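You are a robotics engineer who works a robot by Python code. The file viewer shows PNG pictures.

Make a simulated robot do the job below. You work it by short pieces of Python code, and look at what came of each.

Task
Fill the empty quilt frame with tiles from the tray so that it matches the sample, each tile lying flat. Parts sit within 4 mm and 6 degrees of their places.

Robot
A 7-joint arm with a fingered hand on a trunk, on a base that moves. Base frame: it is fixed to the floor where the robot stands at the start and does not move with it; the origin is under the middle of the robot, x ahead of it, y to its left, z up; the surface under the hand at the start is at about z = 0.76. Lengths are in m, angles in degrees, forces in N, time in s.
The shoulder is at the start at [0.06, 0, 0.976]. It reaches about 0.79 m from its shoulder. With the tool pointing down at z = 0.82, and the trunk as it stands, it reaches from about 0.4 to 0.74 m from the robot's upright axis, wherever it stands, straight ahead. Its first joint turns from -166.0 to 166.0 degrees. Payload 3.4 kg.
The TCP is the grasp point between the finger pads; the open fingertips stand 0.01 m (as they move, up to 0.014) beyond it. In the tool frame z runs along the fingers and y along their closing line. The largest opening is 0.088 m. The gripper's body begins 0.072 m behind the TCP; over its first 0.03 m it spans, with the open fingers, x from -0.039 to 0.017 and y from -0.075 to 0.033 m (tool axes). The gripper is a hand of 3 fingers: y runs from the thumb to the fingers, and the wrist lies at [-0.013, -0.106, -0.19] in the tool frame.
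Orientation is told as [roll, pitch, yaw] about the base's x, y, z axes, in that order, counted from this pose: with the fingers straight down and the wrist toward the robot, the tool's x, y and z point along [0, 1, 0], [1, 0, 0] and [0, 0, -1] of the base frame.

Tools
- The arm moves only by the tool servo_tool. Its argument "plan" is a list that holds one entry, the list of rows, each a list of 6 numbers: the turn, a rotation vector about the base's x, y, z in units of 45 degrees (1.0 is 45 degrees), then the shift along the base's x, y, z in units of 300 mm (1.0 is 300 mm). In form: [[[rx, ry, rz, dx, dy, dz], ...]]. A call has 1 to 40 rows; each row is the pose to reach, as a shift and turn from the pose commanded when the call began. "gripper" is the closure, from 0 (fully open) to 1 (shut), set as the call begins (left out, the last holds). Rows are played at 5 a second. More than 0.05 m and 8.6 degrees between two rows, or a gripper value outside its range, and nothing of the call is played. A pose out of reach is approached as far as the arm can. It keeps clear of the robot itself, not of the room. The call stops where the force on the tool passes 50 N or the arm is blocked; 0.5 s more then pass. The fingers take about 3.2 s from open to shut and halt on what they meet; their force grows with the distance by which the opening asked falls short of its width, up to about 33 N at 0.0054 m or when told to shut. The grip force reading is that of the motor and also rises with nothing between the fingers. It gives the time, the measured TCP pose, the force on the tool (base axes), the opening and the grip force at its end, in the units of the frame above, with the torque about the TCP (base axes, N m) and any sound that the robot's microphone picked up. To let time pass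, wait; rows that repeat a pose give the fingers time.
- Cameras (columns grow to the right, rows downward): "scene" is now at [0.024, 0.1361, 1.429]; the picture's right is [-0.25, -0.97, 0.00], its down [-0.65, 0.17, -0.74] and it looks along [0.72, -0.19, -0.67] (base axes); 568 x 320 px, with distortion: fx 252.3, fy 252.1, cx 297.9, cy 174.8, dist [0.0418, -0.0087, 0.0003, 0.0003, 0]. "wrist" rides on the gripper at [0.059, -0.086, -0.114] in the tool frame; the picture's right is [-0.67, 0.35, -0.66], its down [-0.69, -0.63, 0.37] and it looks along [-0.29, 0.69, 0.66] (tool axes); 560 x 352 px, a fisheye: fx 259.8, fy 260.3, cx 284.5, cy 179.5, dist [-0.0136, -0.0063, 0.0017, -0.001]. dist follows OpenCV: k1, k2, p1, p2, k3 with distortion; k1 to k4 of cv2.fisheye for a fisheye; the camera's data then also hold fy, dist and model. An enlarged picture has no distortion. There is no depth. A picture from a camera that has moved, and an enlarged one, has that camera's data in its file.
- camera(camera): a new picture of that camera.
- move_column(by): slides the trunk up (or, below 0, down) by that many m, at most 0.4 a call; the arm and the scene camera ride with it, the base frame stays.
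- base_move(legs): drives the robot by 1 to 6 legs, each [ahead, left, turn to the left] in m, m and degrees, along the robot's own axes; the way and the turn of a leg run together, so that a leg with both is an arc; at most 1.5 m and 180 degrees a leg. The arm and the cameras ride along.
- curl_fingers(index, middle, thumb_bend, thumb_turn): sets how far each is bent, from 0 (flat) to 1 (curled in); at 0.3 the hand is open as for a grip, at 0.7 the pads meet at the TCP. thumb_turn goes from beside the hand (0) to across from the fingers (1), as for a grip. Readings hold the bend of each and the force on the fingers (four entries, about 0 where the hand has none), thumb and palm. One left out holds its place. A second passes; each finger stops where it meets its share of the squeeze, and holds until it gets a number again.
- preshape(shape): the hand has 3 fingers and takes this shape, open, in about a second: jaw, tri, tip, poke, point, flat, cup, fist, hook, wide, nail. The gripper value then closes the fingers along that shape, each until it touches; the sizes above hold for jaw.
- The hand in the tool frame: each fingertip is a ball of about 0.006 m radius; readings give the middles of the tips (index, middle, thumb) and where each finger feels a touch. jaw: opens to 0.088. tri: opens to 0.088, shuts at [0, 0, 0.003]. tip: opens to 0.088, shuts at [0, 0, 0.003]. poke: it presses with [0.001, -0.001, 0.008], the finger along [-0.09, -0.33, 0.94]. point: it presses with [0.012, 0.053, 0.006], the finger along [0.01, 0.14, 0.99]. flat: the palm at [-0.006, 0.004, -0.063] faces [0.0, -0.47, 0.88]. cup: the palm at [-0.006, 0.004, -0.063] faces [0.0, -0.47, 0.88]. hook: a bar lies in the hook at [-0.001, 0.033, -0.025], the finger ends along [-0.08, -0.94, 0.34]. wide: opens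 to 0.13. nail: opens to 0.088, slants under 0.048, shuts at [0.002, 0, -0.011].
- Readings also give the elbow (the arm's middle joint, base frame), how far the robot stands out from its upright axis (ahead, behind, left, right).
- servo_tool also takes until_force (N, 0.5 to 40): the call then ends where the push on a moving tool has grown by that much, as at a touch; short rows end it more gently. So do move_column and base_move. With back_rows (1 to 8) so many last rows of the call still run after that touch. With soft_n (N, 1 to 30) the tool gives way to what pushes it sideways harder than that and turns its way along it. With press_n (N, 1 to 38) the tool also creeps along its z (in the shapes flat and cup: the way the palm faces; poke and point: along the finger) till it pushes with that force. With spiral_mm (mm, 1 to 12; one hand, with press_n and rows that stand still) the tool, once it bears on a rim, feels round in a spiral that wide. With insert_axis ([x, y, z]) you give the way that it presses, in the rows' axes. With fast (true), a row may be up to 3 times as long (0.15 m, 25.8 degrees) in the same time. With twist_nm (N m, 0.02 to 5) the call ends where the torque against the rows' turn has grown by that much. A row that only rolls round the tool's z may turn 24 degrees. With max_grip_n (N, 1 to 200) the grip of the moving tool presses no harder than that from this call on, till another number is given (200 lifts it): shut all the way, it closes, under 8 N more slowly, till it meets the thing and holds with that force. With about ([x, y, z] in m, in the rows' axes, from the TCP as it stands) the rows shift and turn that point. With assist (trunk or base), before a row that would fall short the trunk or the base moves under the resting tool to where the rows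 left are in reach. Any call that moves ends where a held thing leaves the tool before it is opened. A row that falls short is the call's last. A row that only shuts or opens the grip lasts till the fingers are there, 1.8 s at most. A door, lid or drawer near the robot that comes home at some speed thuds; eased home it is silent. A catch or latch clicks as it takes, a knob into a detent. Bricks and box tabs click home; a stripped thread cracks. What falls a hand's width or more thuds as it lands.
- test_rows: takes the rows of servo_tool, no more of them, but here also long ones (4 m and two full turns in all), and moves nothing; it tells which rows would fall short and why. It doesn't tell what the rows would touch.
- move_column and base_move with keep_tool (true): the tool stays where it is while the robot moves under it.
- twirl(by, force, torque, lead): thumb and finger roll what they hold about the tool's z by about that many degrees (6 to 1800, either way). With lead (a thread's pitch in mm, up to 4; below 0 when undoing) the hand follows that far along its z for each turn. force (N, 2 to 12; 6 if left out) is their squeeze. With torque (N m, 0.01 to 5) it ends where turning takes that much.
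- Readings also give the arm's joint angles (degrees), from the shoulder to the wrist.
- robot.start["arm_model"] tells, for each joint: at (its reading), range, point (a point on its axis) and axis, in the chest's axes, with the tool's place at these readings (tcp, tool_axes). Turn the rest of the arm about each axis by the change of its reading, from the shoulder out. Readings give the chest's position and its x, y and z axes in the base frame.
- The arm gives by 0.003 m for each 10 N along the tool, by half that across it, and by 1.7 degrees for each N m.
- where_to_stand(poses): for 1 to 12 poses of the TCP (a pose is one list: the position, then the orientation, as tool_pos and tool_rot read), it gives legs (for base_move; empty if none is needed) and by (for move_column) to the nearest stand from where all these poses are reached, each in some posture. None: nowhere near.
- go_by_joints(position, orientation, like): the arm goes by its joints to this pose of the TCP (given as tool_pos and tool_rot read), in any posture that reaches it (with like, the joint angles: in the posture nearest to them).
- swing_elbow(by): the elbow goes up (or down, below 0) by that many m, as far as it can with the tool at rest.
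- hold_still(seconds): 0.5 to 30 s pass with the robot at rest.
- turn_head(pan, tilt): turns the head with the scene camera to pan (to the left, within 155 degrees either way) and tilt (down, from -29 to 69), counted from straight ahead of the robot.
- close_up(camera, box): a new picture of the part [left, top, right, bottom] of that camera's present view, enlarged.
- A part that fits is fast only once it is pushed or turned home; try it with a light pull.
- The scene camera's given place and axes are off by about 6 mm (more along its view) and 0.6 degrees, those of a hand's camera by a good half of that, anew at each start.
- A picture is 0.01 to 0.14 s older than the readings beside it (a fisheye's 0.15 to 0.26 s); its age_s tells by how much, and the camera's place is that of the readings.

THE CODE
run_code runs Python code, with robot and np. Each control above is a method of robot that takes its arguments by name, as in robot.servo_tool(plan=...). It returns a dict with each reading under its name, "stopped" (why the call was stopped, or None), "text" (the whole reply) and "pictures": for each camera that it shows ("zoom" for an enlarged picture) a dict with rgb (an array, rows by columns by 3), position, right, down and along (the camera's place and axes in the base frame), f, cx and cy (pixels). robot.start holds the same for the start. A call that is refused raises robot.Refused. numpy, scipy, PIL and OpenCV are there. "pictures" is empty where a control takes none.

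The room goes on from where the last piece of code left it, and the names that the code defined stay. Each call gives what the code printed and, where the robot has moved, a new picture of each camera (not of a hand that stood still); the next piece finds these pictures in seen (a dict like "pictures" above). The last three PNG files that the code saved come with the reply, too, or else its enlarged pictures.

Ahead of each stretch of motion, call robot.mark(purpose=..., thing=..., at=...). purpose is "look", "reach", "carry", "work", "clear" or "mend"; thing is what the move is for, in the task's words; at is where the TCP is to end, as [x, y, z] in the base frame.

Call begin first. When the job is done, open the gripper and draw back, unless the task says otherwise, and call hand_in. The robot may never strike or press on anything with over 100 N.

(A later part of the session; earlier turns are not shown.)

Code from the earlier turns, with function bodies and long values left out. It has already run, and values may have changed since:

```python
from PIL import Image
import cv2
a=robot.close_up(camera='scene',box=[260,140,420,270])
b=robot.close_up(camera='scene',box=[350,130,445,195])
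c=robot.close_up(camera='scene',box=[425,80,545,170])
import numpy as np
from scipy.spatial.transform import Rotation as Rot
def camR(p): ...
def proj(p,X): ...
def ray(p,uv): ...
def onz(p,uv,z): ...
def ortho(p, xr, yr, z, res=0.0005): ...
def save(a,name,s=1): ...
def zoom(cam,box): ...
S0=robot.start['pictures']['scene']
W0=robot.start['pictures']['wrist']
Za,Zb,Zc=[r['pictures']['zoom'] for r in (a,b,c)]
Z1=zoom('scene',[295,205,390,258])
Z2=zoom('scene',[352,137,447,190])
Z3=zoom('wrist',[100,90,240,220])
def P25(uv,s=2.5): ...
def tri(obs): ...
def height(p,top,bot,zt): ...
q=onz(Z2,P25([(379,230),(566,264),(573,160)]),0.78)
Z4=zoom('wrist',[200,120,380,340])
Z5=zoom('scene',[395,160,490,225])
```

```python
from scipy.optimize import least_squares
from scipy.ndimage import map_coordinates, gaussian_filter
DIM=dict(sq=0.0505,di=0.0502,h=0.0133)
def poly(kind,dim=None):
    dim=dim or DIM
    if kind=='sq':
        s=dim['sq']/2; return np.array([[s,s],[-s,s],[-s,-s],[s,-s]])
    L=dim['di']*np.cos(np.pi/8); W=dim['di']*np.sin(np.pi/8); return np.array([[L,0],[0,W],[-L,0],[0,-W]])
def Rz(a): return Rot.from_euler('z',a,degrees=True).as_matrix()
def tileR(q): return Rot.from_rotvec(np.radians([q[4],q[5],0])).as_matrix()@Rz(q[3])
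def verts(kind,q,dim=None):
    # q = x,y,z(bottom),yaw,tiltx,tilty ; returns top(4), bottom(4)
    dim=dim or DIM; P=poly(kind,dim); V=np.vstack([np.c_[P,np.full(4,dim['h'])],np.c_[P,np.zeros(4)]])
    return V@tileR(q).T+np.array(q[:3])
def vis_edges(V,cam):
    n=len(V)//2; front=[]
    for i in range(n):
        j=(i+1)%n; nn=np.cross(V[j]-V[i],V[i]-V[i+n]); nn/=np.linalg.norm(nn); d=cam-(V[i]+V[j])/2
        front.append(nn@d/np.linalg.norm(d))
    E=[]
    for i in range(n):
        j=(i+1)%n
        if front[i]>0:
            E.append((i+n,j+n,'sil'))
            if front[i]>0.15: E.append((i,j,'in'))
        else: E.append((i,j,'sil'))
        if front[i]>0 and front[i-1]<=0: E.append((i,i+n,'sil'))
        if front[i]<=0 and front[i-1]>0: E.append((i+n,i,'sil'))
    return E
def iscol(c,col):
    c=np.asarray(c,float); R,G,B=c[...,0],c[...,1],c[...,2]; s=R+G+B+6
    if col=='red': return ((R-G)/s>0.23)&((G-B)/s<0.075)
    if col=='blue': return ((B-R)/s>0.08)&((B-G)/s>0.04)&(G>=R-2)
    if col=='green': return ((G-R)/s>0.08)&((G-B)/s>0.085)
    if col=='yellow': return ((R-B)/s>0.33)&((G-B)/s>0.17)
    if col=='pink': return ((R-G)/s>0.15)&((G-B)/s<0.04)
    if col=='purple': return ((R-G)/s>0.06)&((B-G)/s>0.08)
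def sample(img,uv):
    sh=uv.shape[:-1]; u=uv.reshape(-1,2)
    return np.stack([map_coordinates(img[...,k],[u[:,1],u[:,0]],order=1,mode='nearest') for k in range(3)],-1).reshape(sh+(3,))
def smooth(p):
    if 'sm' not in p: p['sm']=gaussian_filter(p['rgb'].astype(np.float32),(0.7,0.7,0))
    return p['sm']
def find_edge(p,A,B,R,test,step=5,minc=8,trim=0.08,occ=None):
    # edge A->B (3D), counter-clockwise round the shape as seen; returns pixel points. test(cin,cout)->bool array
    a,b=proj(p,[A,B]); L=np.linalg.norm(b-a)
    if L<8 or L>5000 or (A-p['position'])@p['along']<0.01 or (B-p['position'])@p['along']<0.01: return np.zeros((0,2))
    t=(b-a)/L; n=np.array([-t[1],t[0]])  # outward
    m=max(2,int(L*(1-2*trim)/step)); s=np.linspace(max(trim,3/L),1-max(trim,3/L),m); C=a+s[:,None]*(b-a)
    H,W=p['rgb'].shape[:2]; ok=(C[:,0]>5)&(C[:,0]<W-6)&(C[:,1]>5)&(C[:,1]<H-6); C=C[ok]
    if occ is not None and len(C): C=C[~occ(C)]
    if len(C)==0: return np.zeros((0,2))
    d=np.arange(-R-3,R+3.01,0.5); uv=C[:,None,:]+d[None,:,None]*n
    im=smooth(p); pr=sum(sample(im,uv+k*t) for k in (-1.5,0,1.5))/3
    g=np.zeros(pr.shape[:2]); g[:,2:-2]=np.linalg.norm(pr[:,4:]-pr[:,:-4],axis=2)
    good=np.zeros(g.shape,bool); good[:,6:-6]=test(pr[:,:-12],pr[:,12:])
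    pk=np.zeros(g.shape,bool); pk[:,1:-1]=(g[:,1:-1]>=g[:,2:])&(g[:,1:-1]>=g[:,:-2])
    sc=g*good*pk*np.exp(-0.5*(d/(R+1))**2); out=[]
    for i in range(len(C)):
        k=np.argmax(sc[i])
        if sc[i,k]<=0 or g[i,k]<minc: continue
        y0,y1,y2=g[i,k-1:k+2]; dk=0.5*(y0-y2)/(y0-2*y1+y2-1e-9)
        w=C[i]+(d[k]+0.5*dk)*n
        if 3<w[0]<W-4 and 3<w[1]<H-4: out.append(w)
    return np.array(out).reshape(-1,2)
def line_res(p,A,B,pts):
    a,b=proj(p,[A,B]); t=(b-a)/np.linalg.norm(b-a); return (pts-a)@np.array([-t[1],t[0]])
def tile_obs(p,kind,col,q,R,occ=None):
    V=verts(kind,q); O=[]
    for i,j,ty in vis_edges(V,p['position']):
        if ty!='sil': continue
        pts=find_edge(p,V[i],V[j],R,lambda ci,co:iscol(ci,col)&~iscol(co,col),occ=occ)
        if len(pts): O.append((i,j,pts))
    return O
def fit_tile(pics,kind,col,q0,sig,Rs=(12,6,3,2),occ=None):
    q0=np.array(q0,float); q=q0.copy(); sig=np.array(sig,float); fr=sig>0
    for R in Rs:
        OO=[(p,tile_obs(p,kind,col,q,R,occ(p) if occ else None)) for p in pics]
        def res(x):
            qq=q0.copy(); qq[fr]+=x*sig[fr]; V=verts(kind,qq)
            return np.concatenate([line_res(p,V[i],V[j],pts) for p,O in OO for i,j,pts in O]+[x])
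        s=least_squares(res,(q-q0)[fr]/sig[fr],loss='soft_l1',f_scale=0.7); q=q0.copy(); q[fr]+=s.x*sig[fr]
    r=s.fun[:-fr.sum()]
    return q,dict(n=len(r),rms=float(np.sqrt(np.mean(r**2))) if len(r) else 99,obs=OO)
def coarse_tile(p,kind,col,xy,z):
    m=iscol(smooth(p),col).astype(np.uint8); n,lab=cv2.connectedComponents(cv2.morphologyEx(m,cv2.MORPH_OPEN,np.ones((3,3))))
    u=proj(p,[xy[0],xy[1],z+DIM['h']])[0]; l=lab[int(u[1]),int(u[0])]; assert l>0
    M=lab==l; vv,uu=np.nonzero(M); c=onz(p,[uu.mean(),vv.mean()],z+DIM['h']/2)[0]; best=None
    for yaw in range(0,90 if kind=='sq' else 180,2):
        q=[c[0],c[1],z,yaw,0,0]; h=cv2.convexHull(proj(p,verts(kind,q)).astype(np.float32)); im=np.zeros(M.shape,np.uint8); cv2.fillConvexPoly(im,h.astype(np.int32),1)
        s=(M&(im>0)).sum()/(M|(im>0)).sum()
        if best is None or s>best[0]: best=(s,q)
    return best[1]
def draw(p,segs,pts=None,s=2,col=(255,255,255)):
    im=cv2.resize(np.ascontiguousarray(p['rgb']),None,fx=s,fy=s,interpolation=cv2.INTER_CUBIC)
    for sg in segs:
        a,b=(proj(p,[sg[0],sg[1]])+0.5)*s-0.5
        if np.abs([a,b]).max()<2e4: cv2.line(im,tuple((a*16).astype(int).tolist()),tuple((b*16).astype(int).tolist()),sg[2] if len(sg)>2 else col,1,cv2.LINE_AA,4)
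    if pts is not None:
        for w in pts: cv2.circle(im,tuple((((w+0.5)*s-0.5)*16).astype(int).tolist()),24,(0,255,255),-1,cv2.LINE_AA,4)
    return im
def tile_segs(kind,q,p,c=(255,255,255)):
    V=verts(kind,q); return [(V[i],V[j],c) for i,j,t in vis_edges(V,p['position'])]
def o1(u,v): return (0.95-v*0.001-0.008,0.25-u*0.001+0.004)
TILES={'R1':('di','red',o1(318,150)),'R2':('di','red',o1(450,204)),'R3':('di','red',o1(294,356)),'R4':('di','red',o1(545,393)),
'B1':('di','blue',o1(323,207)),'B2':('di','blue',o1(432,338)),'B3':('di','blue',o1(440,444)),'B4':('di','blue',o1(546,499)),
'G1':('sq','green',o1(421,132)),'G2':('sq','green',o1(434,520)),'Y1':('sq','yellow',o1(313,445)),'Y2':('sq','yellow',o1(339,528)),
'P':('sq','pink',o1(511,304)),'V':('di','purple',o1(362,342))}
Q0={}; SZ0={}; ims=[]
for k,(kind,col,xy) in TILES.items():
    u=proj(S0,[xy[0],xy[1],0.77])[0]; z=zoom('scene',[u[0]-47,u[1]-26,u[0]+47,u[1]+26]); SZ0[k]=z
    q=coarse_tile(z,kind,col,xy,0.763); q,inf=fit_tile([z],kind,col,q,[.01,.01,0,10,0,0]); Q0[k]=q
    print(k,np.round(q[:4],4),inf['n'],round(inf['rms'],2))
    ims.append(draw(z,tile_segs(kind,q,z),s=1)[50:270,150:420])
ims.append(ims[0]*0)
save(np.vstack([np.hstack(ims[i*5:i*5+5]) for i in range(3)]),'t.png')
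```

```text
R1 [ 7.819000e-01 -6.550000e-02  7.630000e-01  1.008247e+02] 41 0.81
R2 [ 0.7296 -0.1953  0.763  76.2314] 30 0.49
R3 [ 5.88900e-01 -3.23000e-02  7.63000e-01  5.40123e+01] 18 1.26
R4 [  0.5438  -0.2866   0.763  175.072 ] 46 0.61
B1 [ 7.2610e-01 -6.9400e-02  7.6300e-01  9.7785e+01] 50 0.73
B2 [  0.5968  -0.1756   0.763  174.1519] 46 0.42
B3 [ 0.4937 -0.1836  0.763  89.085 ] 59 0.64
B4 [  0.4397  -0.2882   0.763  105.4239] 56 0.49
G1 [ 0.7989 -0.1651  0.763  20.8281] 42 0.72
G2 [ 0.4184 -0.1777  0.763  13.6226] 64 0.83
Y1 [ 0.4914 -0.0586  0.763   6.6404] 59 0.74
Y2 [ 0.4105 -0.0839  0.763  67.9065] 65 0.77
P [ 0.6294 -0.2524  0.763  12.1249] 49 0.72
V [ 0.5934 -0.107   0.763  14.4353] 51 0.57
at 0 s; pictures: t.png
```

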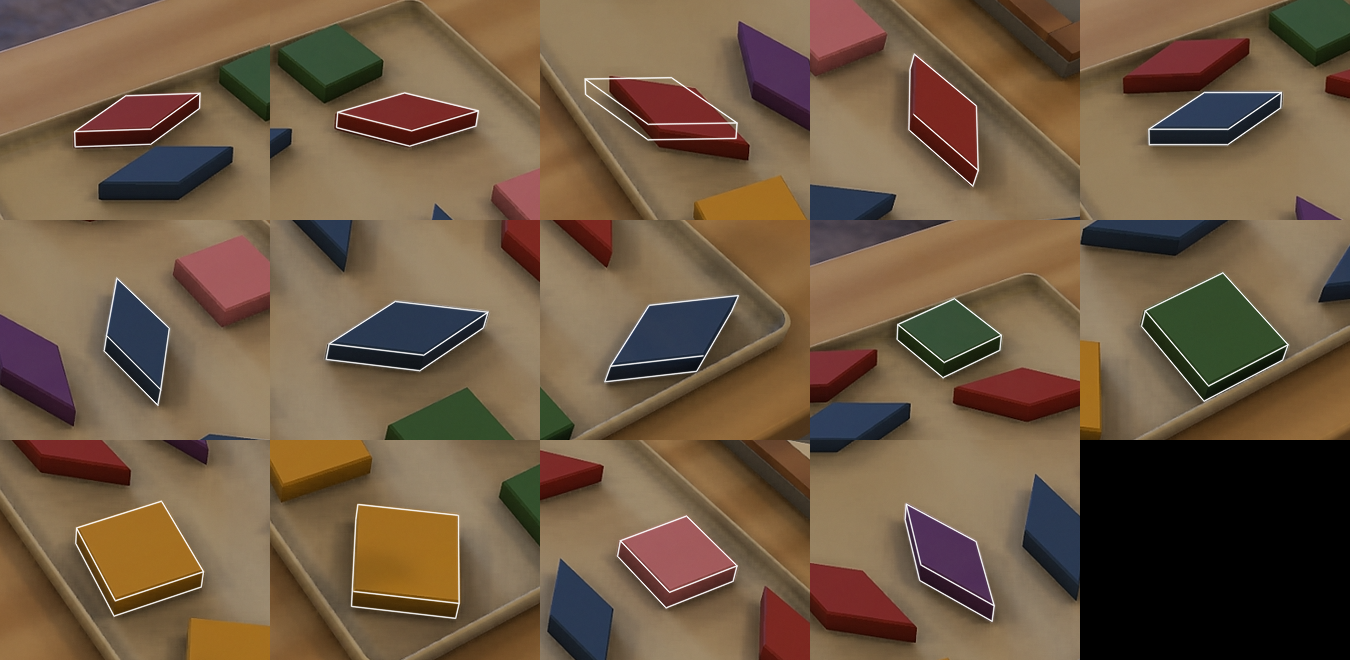

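```python
np.set_printoptions(suppress=True,precision=4,linewidth=160)
def hsv(c):
    c=np.asarray(c,np.float32); sh=c.shape; h=cv2.cvtColor(np.clip(c,0,255).reshape(-1,1,3)/255,cv2.COLOR_RGB2HSV).reshape(sh); return h[...,0],h[...,1],h[...,2]
def iscol(c,col):
    H,S,V=hsv(c)
    if col=='red': return ((H>330)|(H<13))&(S>0.42)
    if col=='blue': return (H>180)&(H<245)&(S>0.2)
    if col=='green': return (H>75)&(H<170)&(S>0.22)
    if col=='yellow': return (H>29)&(H<50)&(S>0.66)
    if col=='pink': return ((H>330)|(H<13))&(S>0.3)
    if col=='purple': return (H>260)&(H<335)&(S>0.25)
k='R3'; kind,col,xy=TILES[k]; q=coarse_tile(SZ0[k],kind,col,xy,0.763); Q0[k],inf=fit_tile([SZ0[k]],kind,col,q,[.01,.01,0,10,0,0]); print(Q0[k],inf['n'],inf['rms'])
AM=robot.start['arm_model']; AT=np.array(AM['at']); RG=np.array(AM['range']); PT=np.array(AM['point']); AX=np.array(AM['axis']); AX/=np.linalg.norm(AX,axis=1,keepdims=True)
def rodr(a,t):
    K=np.array([[0,-a[2],a[1]],[a[2],0,-a[0]],[-a[1],a[0],0]]); return np.eye(3)+np.sin(t)*K+(1-np.cos(t))*K@K
def fk(j):
    R=np.eye(3); t=np.zeros(3); ps=[]; as_=[]
    for i in range(7):
        ps.append(R@PT[i]+t); as_.append(R@AX[i]); Ri=rodr(AX[i],np.radians(j[i]-AT[i])); t=R@(PT[i]-Ri@PT[i])+t; R=R@Ri
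    return R@np.array(AM['tcp'])+t,R@np.array(AM['tool_axes']).T,np.array(ps),np.array(as_)
T0=np.array([[0,1,0],[1,0,0],[0,0,-1]],float).T
def toolR(rot): return Rot.from_euler('xyz',rot,degrees=True).as_matrix()@T0
def ik(p,R,j0,it=60,mg=3):
    j=np.array(j0,float); mid=RG.mean(1); half=(RG[:,1]-RG[:,0])/2
    for n in range(it):
        x,Rr,ps,as_=fk(j); e=np.r_[p-x,0.3*Rot.from_matrix(R@Rr.T).as_rotvec()]
        if np.linalg.norm(e)<2e-4 and n>8: break
        J=np.vstack([np.cross(as_,x-ps).T,0.3*as_.T]); u=(j-mid)/half; w=np.clip(1-np.abs(u)**8,0.02,1)
        Jp=(J*w).T@np.linalg.inv((J*w)@J.T+1e-4*np.eye(6)); d=Jp@e+(np.eye(7)-Jp@J)@(-0.15*u**5)*(n<it-15)
        d*=min(1,0.3/np.abs(d).max()); j=np.clip(j+np.degrees(d),RG[:,0]+mg,RG[:,1]-mg)
    return j,np.linalg.norm(e)
import time; t0=time.time()
for dz in (0.0,0.1):
  print('trunk',dz)
  for r in (0.28,0.32,0.36,0.4,0.45,0.5,0.55,0.6,0.65,0.7,0.74):
    p=np.array([0.06+r,0,0.775-0.975-dz]); j,e=ik(p,toolR([0,0,0]),AT,150); out=[]
    if e>1e-3: print(r,'none',j); continue
    for sg in (-1,1):
        jj=j.copy(); last=0
        for y in range(10,181,10):
            jj,e=ik(p,toolR([0,0,sg*y]),jj)
            if e>1e-3: break
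            last=sg*y
        out.append(last)
    print(r,out,np.round(j))
print(time.time()-t0)
```

```text
[ 0.5796 -0.0402  0.763  41.7213  0.      0.    ] 56 0.6481102588591486
trunk 0.0
0.28 none [-21.5985 -21.7576 -28.0333 144.      53.1523  -6.5041 -62.7774]
0.32 none [-42.0816   3.5451 -45.3499 144.     -19.2115 -12.0193  17.7654]
0.36 [-180, 180] [ 50.  15.  47. 142.  35. -12. -44.]
0.4 [-180, 180] [ 40.  21.  39. 133.  51. -11. -61.]
0.45 [-180, 180] [ 11.  24.  10. 121.  46.  -3. -50.]
0.5 [-130, 120] [ -0.  32.  -2. 108.  30.   4. -30.]
0.55 [-100, 90] [ -3.  40.  -6.  93.  22.  10. -21.]
0.6 [-70, 60] [ -3.  50.  -7.  76.  16.  18. -13.]
0.65 [-50, 30] [-2. 63. -6. 52. 11. 28. -7.]
0.7 none [ -2.0381  79.5236 -14.287   22.1887  17.5005  41.2589  -5.1309]
0.74 none [ -2.7537  79.8933 -14.3083  22.1887  17.3097  39.6094  -4.598 ]
trunk 0.1
0.28 none [ -76.1065   70.737   -56.4019  144.      156.2916   58.7942 -102.3868]
0.32 none [-70.7494  73.3992 -59.2236 144.     150.2411  56.7011 -98.7014]
0.36 [-180, 180] [ -54.   57.  -51.  137.  147.   43. -115.]
0.4 [-180, 180] [ -42.   51.  -44.  128.  144.   34. -121.]
0.45 [-180, 180] [ 44.  56.  44. 117.  44. -29. -74.]
0.5 [-130, 110] [ 34.  57.  37. 104.  55. -22. -80.]
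0.55 [-100, 80] [  6.  55.   6.  89.  64.  -2. -69.]
0.6 [-70, 50] [ -7.  65. -13.  71.  49.  11. -41.]
0.65 [-40, 20] [ -7.  79. -20.  45.  37.  23. -20.]
0.7 none [-12.1687  92.0734 -51.148   29.2008  68.4655  33.5754 -19.9341]
0.74 none [-12.6645  96.3177 -53.9808  24.3004  67.8024  35.3935 -14.6234]
1.4824247360229492
at 0 s; pictures: none, as the robot has not moved
```

```python
save(ortho(W0,(-0.3,0.7),(-0.9,0.5),0.25,0.0015),'o1.png')
save(ortho(S0,(-0.1,0.9),(-0.9,0.5),0.0,0.0015),'o2.png')
save(W0['rgb'],'o3.png',2.5)
print(robot.where_to_stand(poses=[[0.418,-0.178,0.772,0,0,-76],[0.41,-0.084,0.772,0,0,-22],[0.44,-0.288,0.772,0,0,-7],[0.494,-0.184,0.772,0,0,-23],[0.618,-0.413,0.785,0,0,13],[0.646,-0.535,0.785,0,0,13]])['text'])
print(robot.where_to_stand(poses=[[0.782,-0.066,0.772,0,0,-12],[0.799,-0.165,0.772,0,0,21],[0.768,-0.507,0.785,0,0,13],[0.735,-0.43,0.785,0,0,-77],[0.491,-0.059,0.772,0,0,7]])['text'])
```

```text
legs: [[0.075, -0.45, 0.0]]
by: 0.0
legs: None
by: None
at 0 s; pictures: scene, wrist, o1.png, o2.png, o3.png
```

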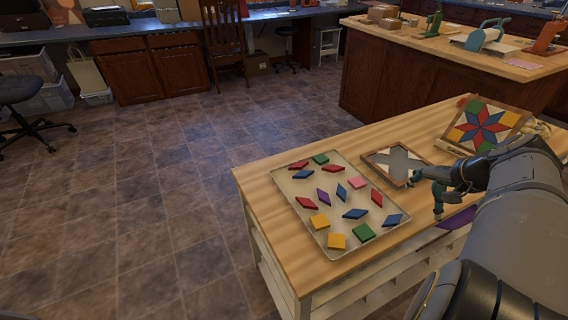

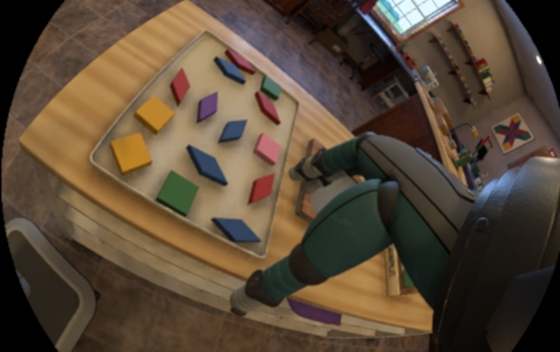

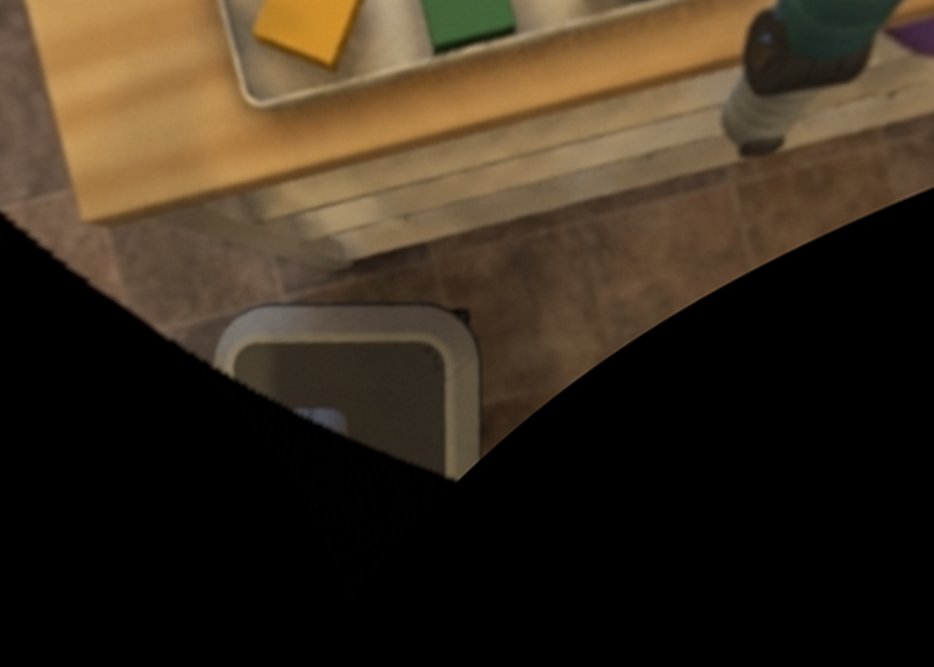

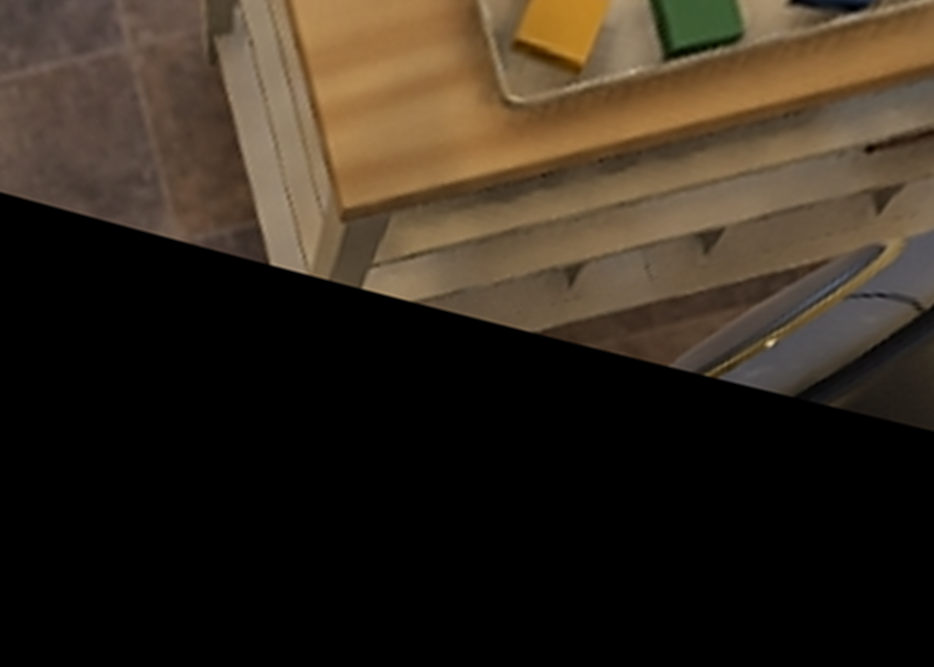

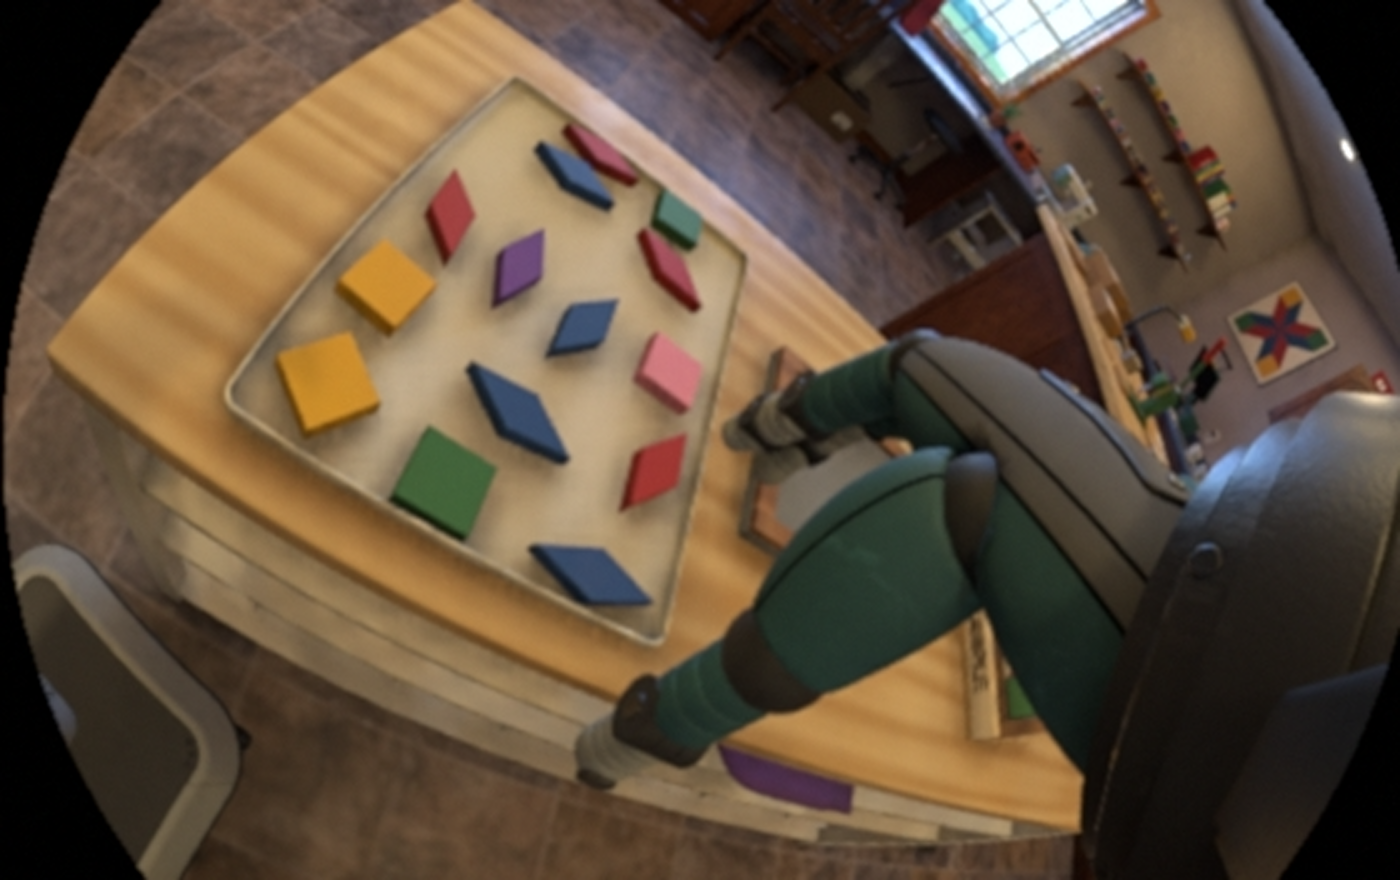

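```python
CMD=dict(p=np.array(robot.start['tool_pos'],float),R=toolR([0,0,0]))
def row(p,R): return list(np.degrees(Rot.from_matrix(R@CMD['R'].T).as_rotvec())/45)+list((np.array(p)-CMD['p'])/0.3)
for x,y,yaw in [(0.40,0,0),(0.42,0,0),(0.44,0,-20),(0.46,0,0),(0.72,0,0),(0.74,0,0),(0.76,0,0),(0.62,0,-90),(0.64,0,-90),(0.42,0.13,-90),(0.43,0.22,-35),(0.72,0.17,-25)]:
    r=robot.test_rows(plan=[[row([0.5,0,0.85],toolR([0,0,0])),row([x,y,0.772],toolR([0,0,yaw]))]]); print(x,y,yaw,r['text'])
```

```text
0.4 0 0 every row is in reach
fingertips at the last pose, as now bent (base frame): [[0.45, 0.005, 0.769], [0.451, -0.009, 0.768], [0.351, 0.0, 0.77]]
0.42 0 0 every row is in reach
fingertips at the last pose, as now bent (base frame): [[0.47, 0.005, 0.769], [0.471, -0.009, 0.768], [0.371, 0.0, 0.77]]
0.44 0 -20 every row is in reach
fingertips at the last pose, as now bent (base frame): [[0.488, -0.012, 0.769], [0.485, -0.025, 0.768], [0.394, 0.017, 0.77]]
0.46 0 0 every row is in reach
fingertips at the last pose, as now bent (base frame): [[0.51, 0.005, 0.769], [0.511, -0.009, 0.768], [0.411, 0.0, 0.77]]
0.72 0 0 every row is in reach
fingertips at the last pose, as now bent (base frame): [[0.77, 0.005, 0.769], [0.771, -0.009, 0.768], [0.671, 0.0, 0.77]]
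0.74 0 0 every row is in reach
fingertips at the last pose, as now bent (base frame): [[0.79, 0.005, 0.769], [0.791, -0.009, 0.768], [0.691, 0.0, 0.77]]
0.76 0 0 would fall short: row 2 (row 2: the arm is stretched; short by 0.02 m and 0.0 degrees; no clear posture reaches the last pose from here; it does with the base 0.1 m ahead and 0.0 to the left; it does with the tool turned by [0.0, -30.0, 0.0] degrees about the base axes; with assist the robot looks for a place from which the rows are in reach)
fingertips at the last pose, as now bent (base frame): [[0.81, 0.005, 0.769], [0.811, -0.009, 0.768], [0.711, 0.0, 0.77]]
0.62 0 -90 every row is in reach
fingertips at the last pose, as now bent (base frame): [[0.626, -0.049, 0.769], [0.612, -0.05, 0.768], [0.621, 0.05, 0.77]]
0.64 0 -90 every row is in reach
fingertips at the last pose, as now bent (base frame): [[0.646, -0.049, 0.769], [0.632, -0.05, 0.768], [0.641, 0.05, 0.77]]
0.42 0.13 -90 every row is in reach
fingertips at the last pose, as now bent (base frame): [[0.426, 0.081, 0.769], [0.412, 0.08, 0.768], [0.421, 0.18, 0.77]]
0.43 0.22 -35 every row is in reach
fingertips at the last pose, as now bent (base frame): [[0.474, 0.196, 0.769], [0.466, 0.184, 0.768], [0.39, 0.249, 0.77]]
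0.72 0.17 -25 would fall short: row 2 (row 2: the arm is stretched; short by 0.02 m and 2.0 degrees; no clear posture reaches the last pose from here; it does with the base 0.1 m ahead and 0.0 to the left; it does with the tool turned by [10.0, -28.0, 0.0] degrees about the base axes; with assist the robot looks for a place from which the rows are in reach)
fingertips at the last pose, as now bent (base frame): [[0.767, 0.154, 0.769], [0.762, 0.141, 0.768], [0.675, 0.191, 0.77]]
at 0 s; pictures: scene, wrist
```

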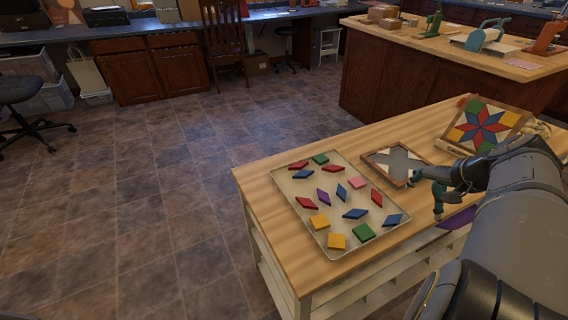

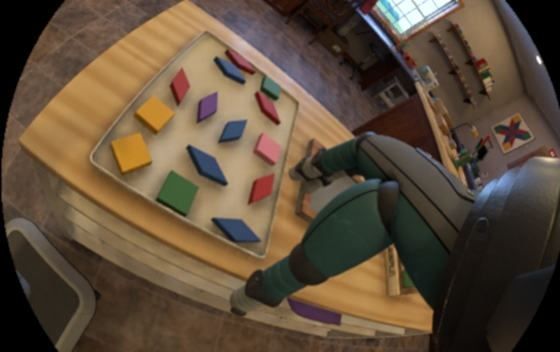

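```python
robot.mark(purpose='look',thing='floor on the way to the quilt frame',at=[0.3304,-0.2306,1.0087])
r=robot.turn_head(pan=-95,tilt=52); print(r['text'])
```

```text
time: 1.9
tool_pos: [0.3306, -0.2306, 1.0086]
tool_rot: [0.0, -0.1, 0.2]
ft_force: [0.5, -0.1, 0.0]
ft_torque: [0.01, -0.01, 0.0]
gripper_width: 0.0876
grasp_force: 0.1
shape: jaw
bend: [0.3, 0.3, 0.3, 0.97]
finger forces: [0.0, 0.0, 0.0, 0.0, 0.0, 0.0]
fingertips: [[0.0048, 0.0486, 0.0026], [-0.0086, 0.0502, 0.0034], [0.0001, -0.0504, 0.0017]]
joint angles: [47.6, -11.1, -7.2, 114.7, 33.8, 58.0, -68.6]
elbow: [0.0425, 0.0098, 1.236]
trunk travel left (down, up): [-0.449, 0.141]
robot x, y, heading: [-0.0009, -0.0006, 0.1]
stands out: [0.395, 0.245, 0.237, 0.291]
chest position: [-0.0013, -0.0004, 0.9746]
chest axes: [[1.0, 0.0, 0.0007], [0.0, 1.0, -0.0002], [-0.0007, 0.0002, 1.0]]
head pan, tilt: [-95.0, 52.1]
at 2 s; pictures: scene, wrist
```

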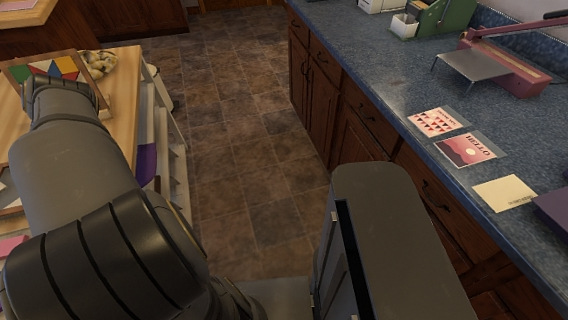

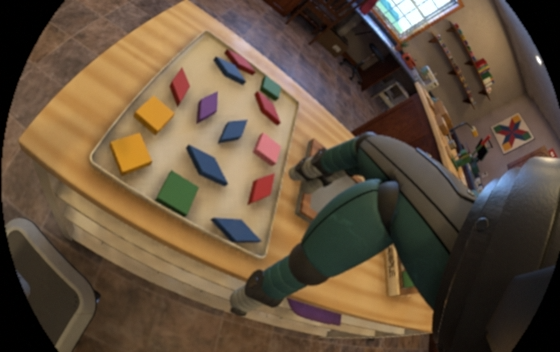

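```python
S1=seen['scene']
def tuv(P,a=13.5): return (np.atleast_2d(P)@Rz(a))
print('cabinet foot',tuv(onz(S1,[[290,102],[328,170]],0.0)))
for z in (0.85,0.9,0.95): print('counter edge',tuv(onz(S1,[[310,28],[400,135],[545,290]],z)))
print('table edge',tuv(onz(S1,[[141,46],[136,170]],0.76)))
for z in (0.0,0.1,0.2): print('shelf',tuv(onz(S1,[[185,150],[191,225]],z)))
z=zoom('scene',[110,30,350,300]); save(z['rgb'],'z.png',2.5)
```

```text
cabinet foot [[-0.596  -1.7762  0.    ]
 [-0.6162 -0.9252  0.    ]]
counter edge [[-0.5453 -1.2019  0.85  ]
 [-0.5485 -0.3734  0.85  ]
 [-0.5693  0.1183  0.85  ]]
counter edge [[-0.5012 -1.0872  0.9   ]
 [-0.5041 -0.3321  0.9   ]
 [-0.523   0.1161  0.9   ]]
counter edge [[-0.4571 -0.9724  0.95  ]
 [-0.4597 -0.2907  0.95  ]
 [-0.4768  0.1139  0.95  ]]
table edge [[ 0.3029 -1.473   0.76  ]
 [ 0.29   -0.5791  0.76  ]]
shelf [[ 0.3449 -1.4549  0.    ]
 [ 0.3466 -0.7912  0.    ]]
shelf [[ 0.3171 -1.3454  0.1   ]
 [ 0.3187 -0.7287  0.1   ]]
shelf [[ 0.2894 -1.236   0.2   ]
 [ 0.2909 -0.6661  0.2   ]]
at 2 s; pictures: z.png
```

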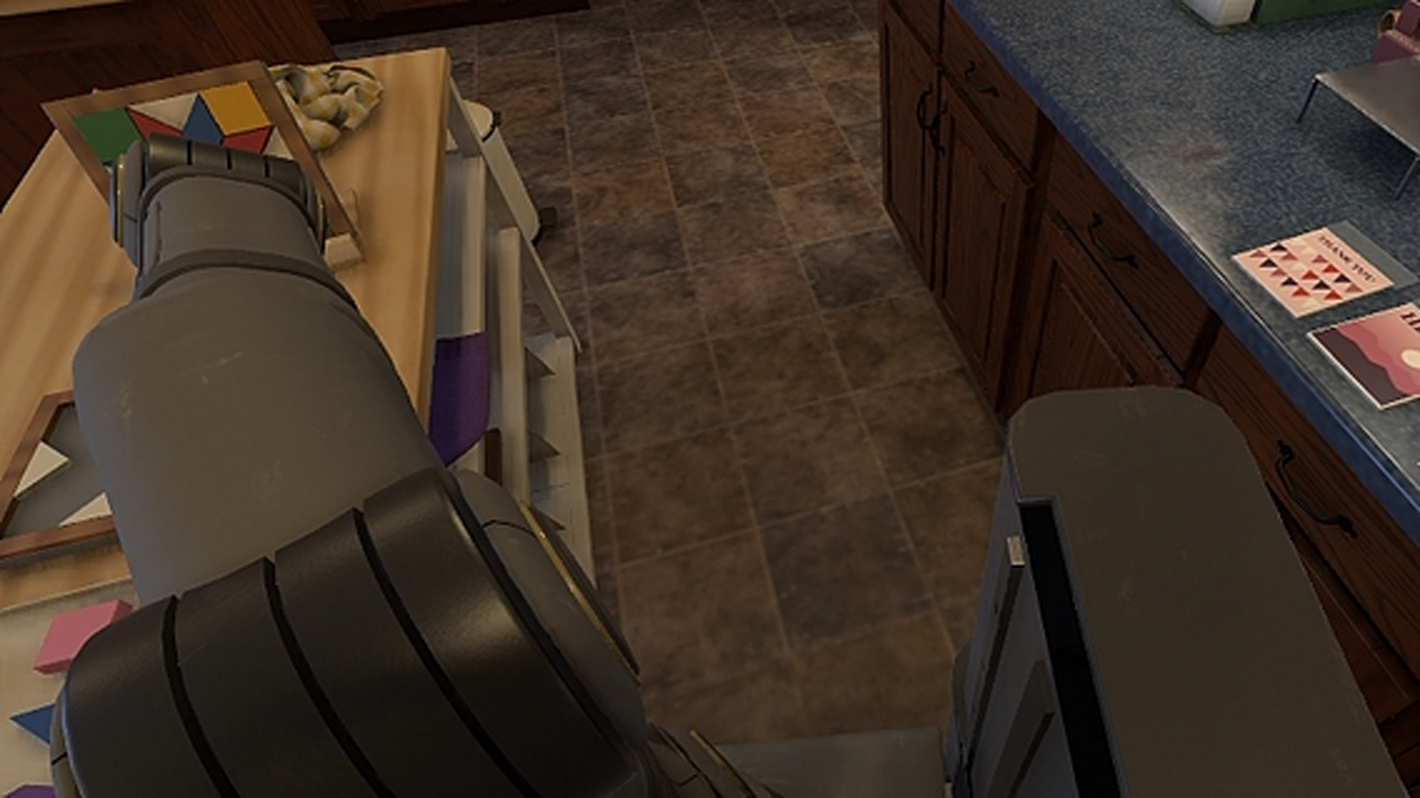

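```python
LAST={'r':r}
def leg_to(u,v,hd,a=13.2):
    x0,y0,h0=LAST['r']['robot x, y, heading']; tgt=Rz(a)@[u,v,0]; d=(Rz(-h0)@(tgt-[x0,y0,0]))[:2]; th=np.radians(hd-h0)
    V=np.eye(2) if abs(th)<1e-4 else np.array([[np.sin(th),-(1-np.cos(th))],[1-np.cos(th),np.sin(th)]])/th
    tp=tgt+Rz(hd-h0)@(np.array(LAST['r']['tool_pos'])-[x0,y0,0])
    return [float(w) for w in np.linalg.solve(V,d)]+[float(hd-h0)],tp
lg,tp=leg_to(-0.06,-0.41,13.7); print(lg,tp)
robot.mark(purpose='reach',thing='tiles in the tray',at=tp.tolist())
r=robot.base_move(legs=[lg]); print(r['text'])
r=robot.turn_head(pan=-12,tilt=48); LAST['r']=r; print(r['text'])
```

```text
[-0.013713196296646859, -0.4145931264852972, 13.6] [ 0.4115 -0.5585  1.0086]
time: 4.6
tool_pos: [0.4105, -0.5581, 1.007]
tool_rot: [0.1, -0.1, 13.5]
ft_force: [0.1, 0.0, -0.3]
ft_torque: [-0.03, 0.05, -0.02]
gripper_width: 0.0876
grasp_force: 0.0
shape: jaw
bend: [0.3, 0.3, 0.3, 0.97]
finger forces: [0.0, 0.0, 0.1, 0.0, 0.0, 0.0]
fingertips: [[0.0048, 0.0486, 0.0026], [-0.0086, 0.0502, 0.0034], [0.0001, -0.0504, 0.0017]]
joint angles: [47.6, -11.1, -7.2, 114.7, 33.8, 58.0, -68.6]
elbow: [0.0769, -0.3924, 1.2379]
trunk travel left (down, up): [-0.449, 0.141]
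robot x, y, heading: [0.0303, -0.4146, 13.6]
stands out: [0.395, 0.246, 0.26, 0.291]
chest position: [0.0333, -0.4122, 0.9758]
chest axes: [[0.9722, 0.234, 0.0007], [-0.234, 0.9722, -0.0005], [-0.0008, 0.0003, 1.0]]
head pan, tilt: [-95.0, 52.1]
time: 6.6
tool_pos: [0.4105, -0.5583, 1.0069]
tool_rot: [0.1, -0.1, 13.5]
ft_force: [0.1, 0.1, 1.0]
ft_torque: [0.03, 0.01, -0.02]
gripper_width: 0.0876
grasp_force: 0.0
shape: jaw
bend: [0.3, 0.3, 0.3, 0.97]
finger forces: [0.0, 0.1, 0.0, 0.0, 0.0, 0.1]
fingertips: [[0.0048, 0.0486, 0.0026], [-0.0086, 0.0502, 0.0034], [0.0001, -0.0504, 0.0017]]
joint angles: [47.6, -11.1, -7.2, 114.7, 33.8, 58.0, -68.6]
elbow: [0.0769, -0.3924, 1.2379]
trunk travel left (down, up): [-0.449, 0.141]
robot x, y, heading: [0.0303, -0.4144, 13.6]
stands out: [0.395, 0.246, 0.26, 0.291]
chest position: [0.0333, -0.4123, 0.9758]
chest axes: [[0.9723, 0.2338, 0.0007], [-0.2338, 0.9723, -0.0003], [-0.0007, 0.0001, 1.0]]
head pan, tilt: [-12.0, 47.9]
at 7 s; pictures: scene, wrist
```

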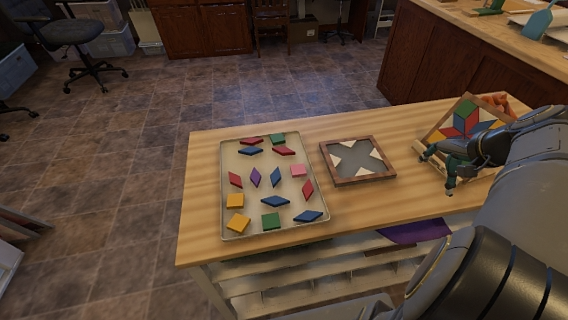

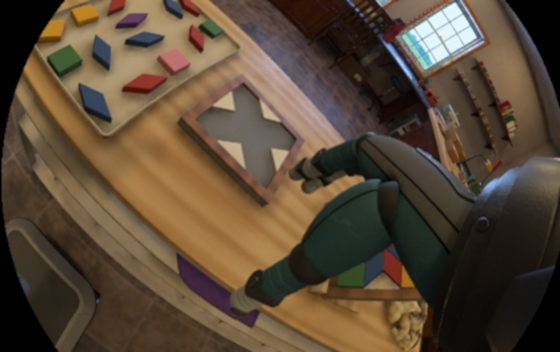

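```python
S2=seen['scene']; W2=seen['wrist']
def zoom_at(cam,base,P,pad=4,minw=None):
    uv=proj(base,P); lo=uv.min(0)-pad; hi=uv.max(0)+pad; H,W=base['rgb'].shape[:2]
    c=(lo+hi)/2; hw=(hi-lo)/2
    if cam=='scene': hw=np.maximum(hw,[47,26])
    else: hw=np.maximum(hw,minw or 40)
    lo=np.maximum(c-hw,0); hi=np.minimum(c+hw,[W,H]); return zoom(cam,[lo[0],lo[1],hi[0],hi[1]])
FQ=np.array([0.693,-0.460,0.7735,12.9])
FC=np.array([[1,1,0],[-1,1,0],[-1,-1,0],[1,-1,0]])*0.1@Rz(12.9).T+[0.693,-0.46,0.78]
SF2=zoom_at('scene',S2,FC); WF2=zoom_at('wrist',W2,FC,pad=0)
SZ2={k:zoom_at('scene',S2,verts(TILES[k][0],Q0[k])) for k in TILES}
WZ2={k:zoom_at('wrist',W2,verts(TILES[k][0],Q0[k]),minw=30) for k in ('B4','R4','P','B3','G2','B2','R2')}
print(WF2['f'],SF2['f'],[z['f'] for z in WZ2.values()])
SN=zoom('scene',[215,185,335,250])
save(SF2['rgb'],'a.png',2.5); save(WF2['rgb'],'b.png',2); save(SN['rgb'],'c.png',2.5)
```

```text
1082.0 1520.2 [963.9, 1342.8, 1490.1, 807.7, 330.5, 1123.4, 1409.0]
at 7 s; pictures: a.png, b.png, c.png
```

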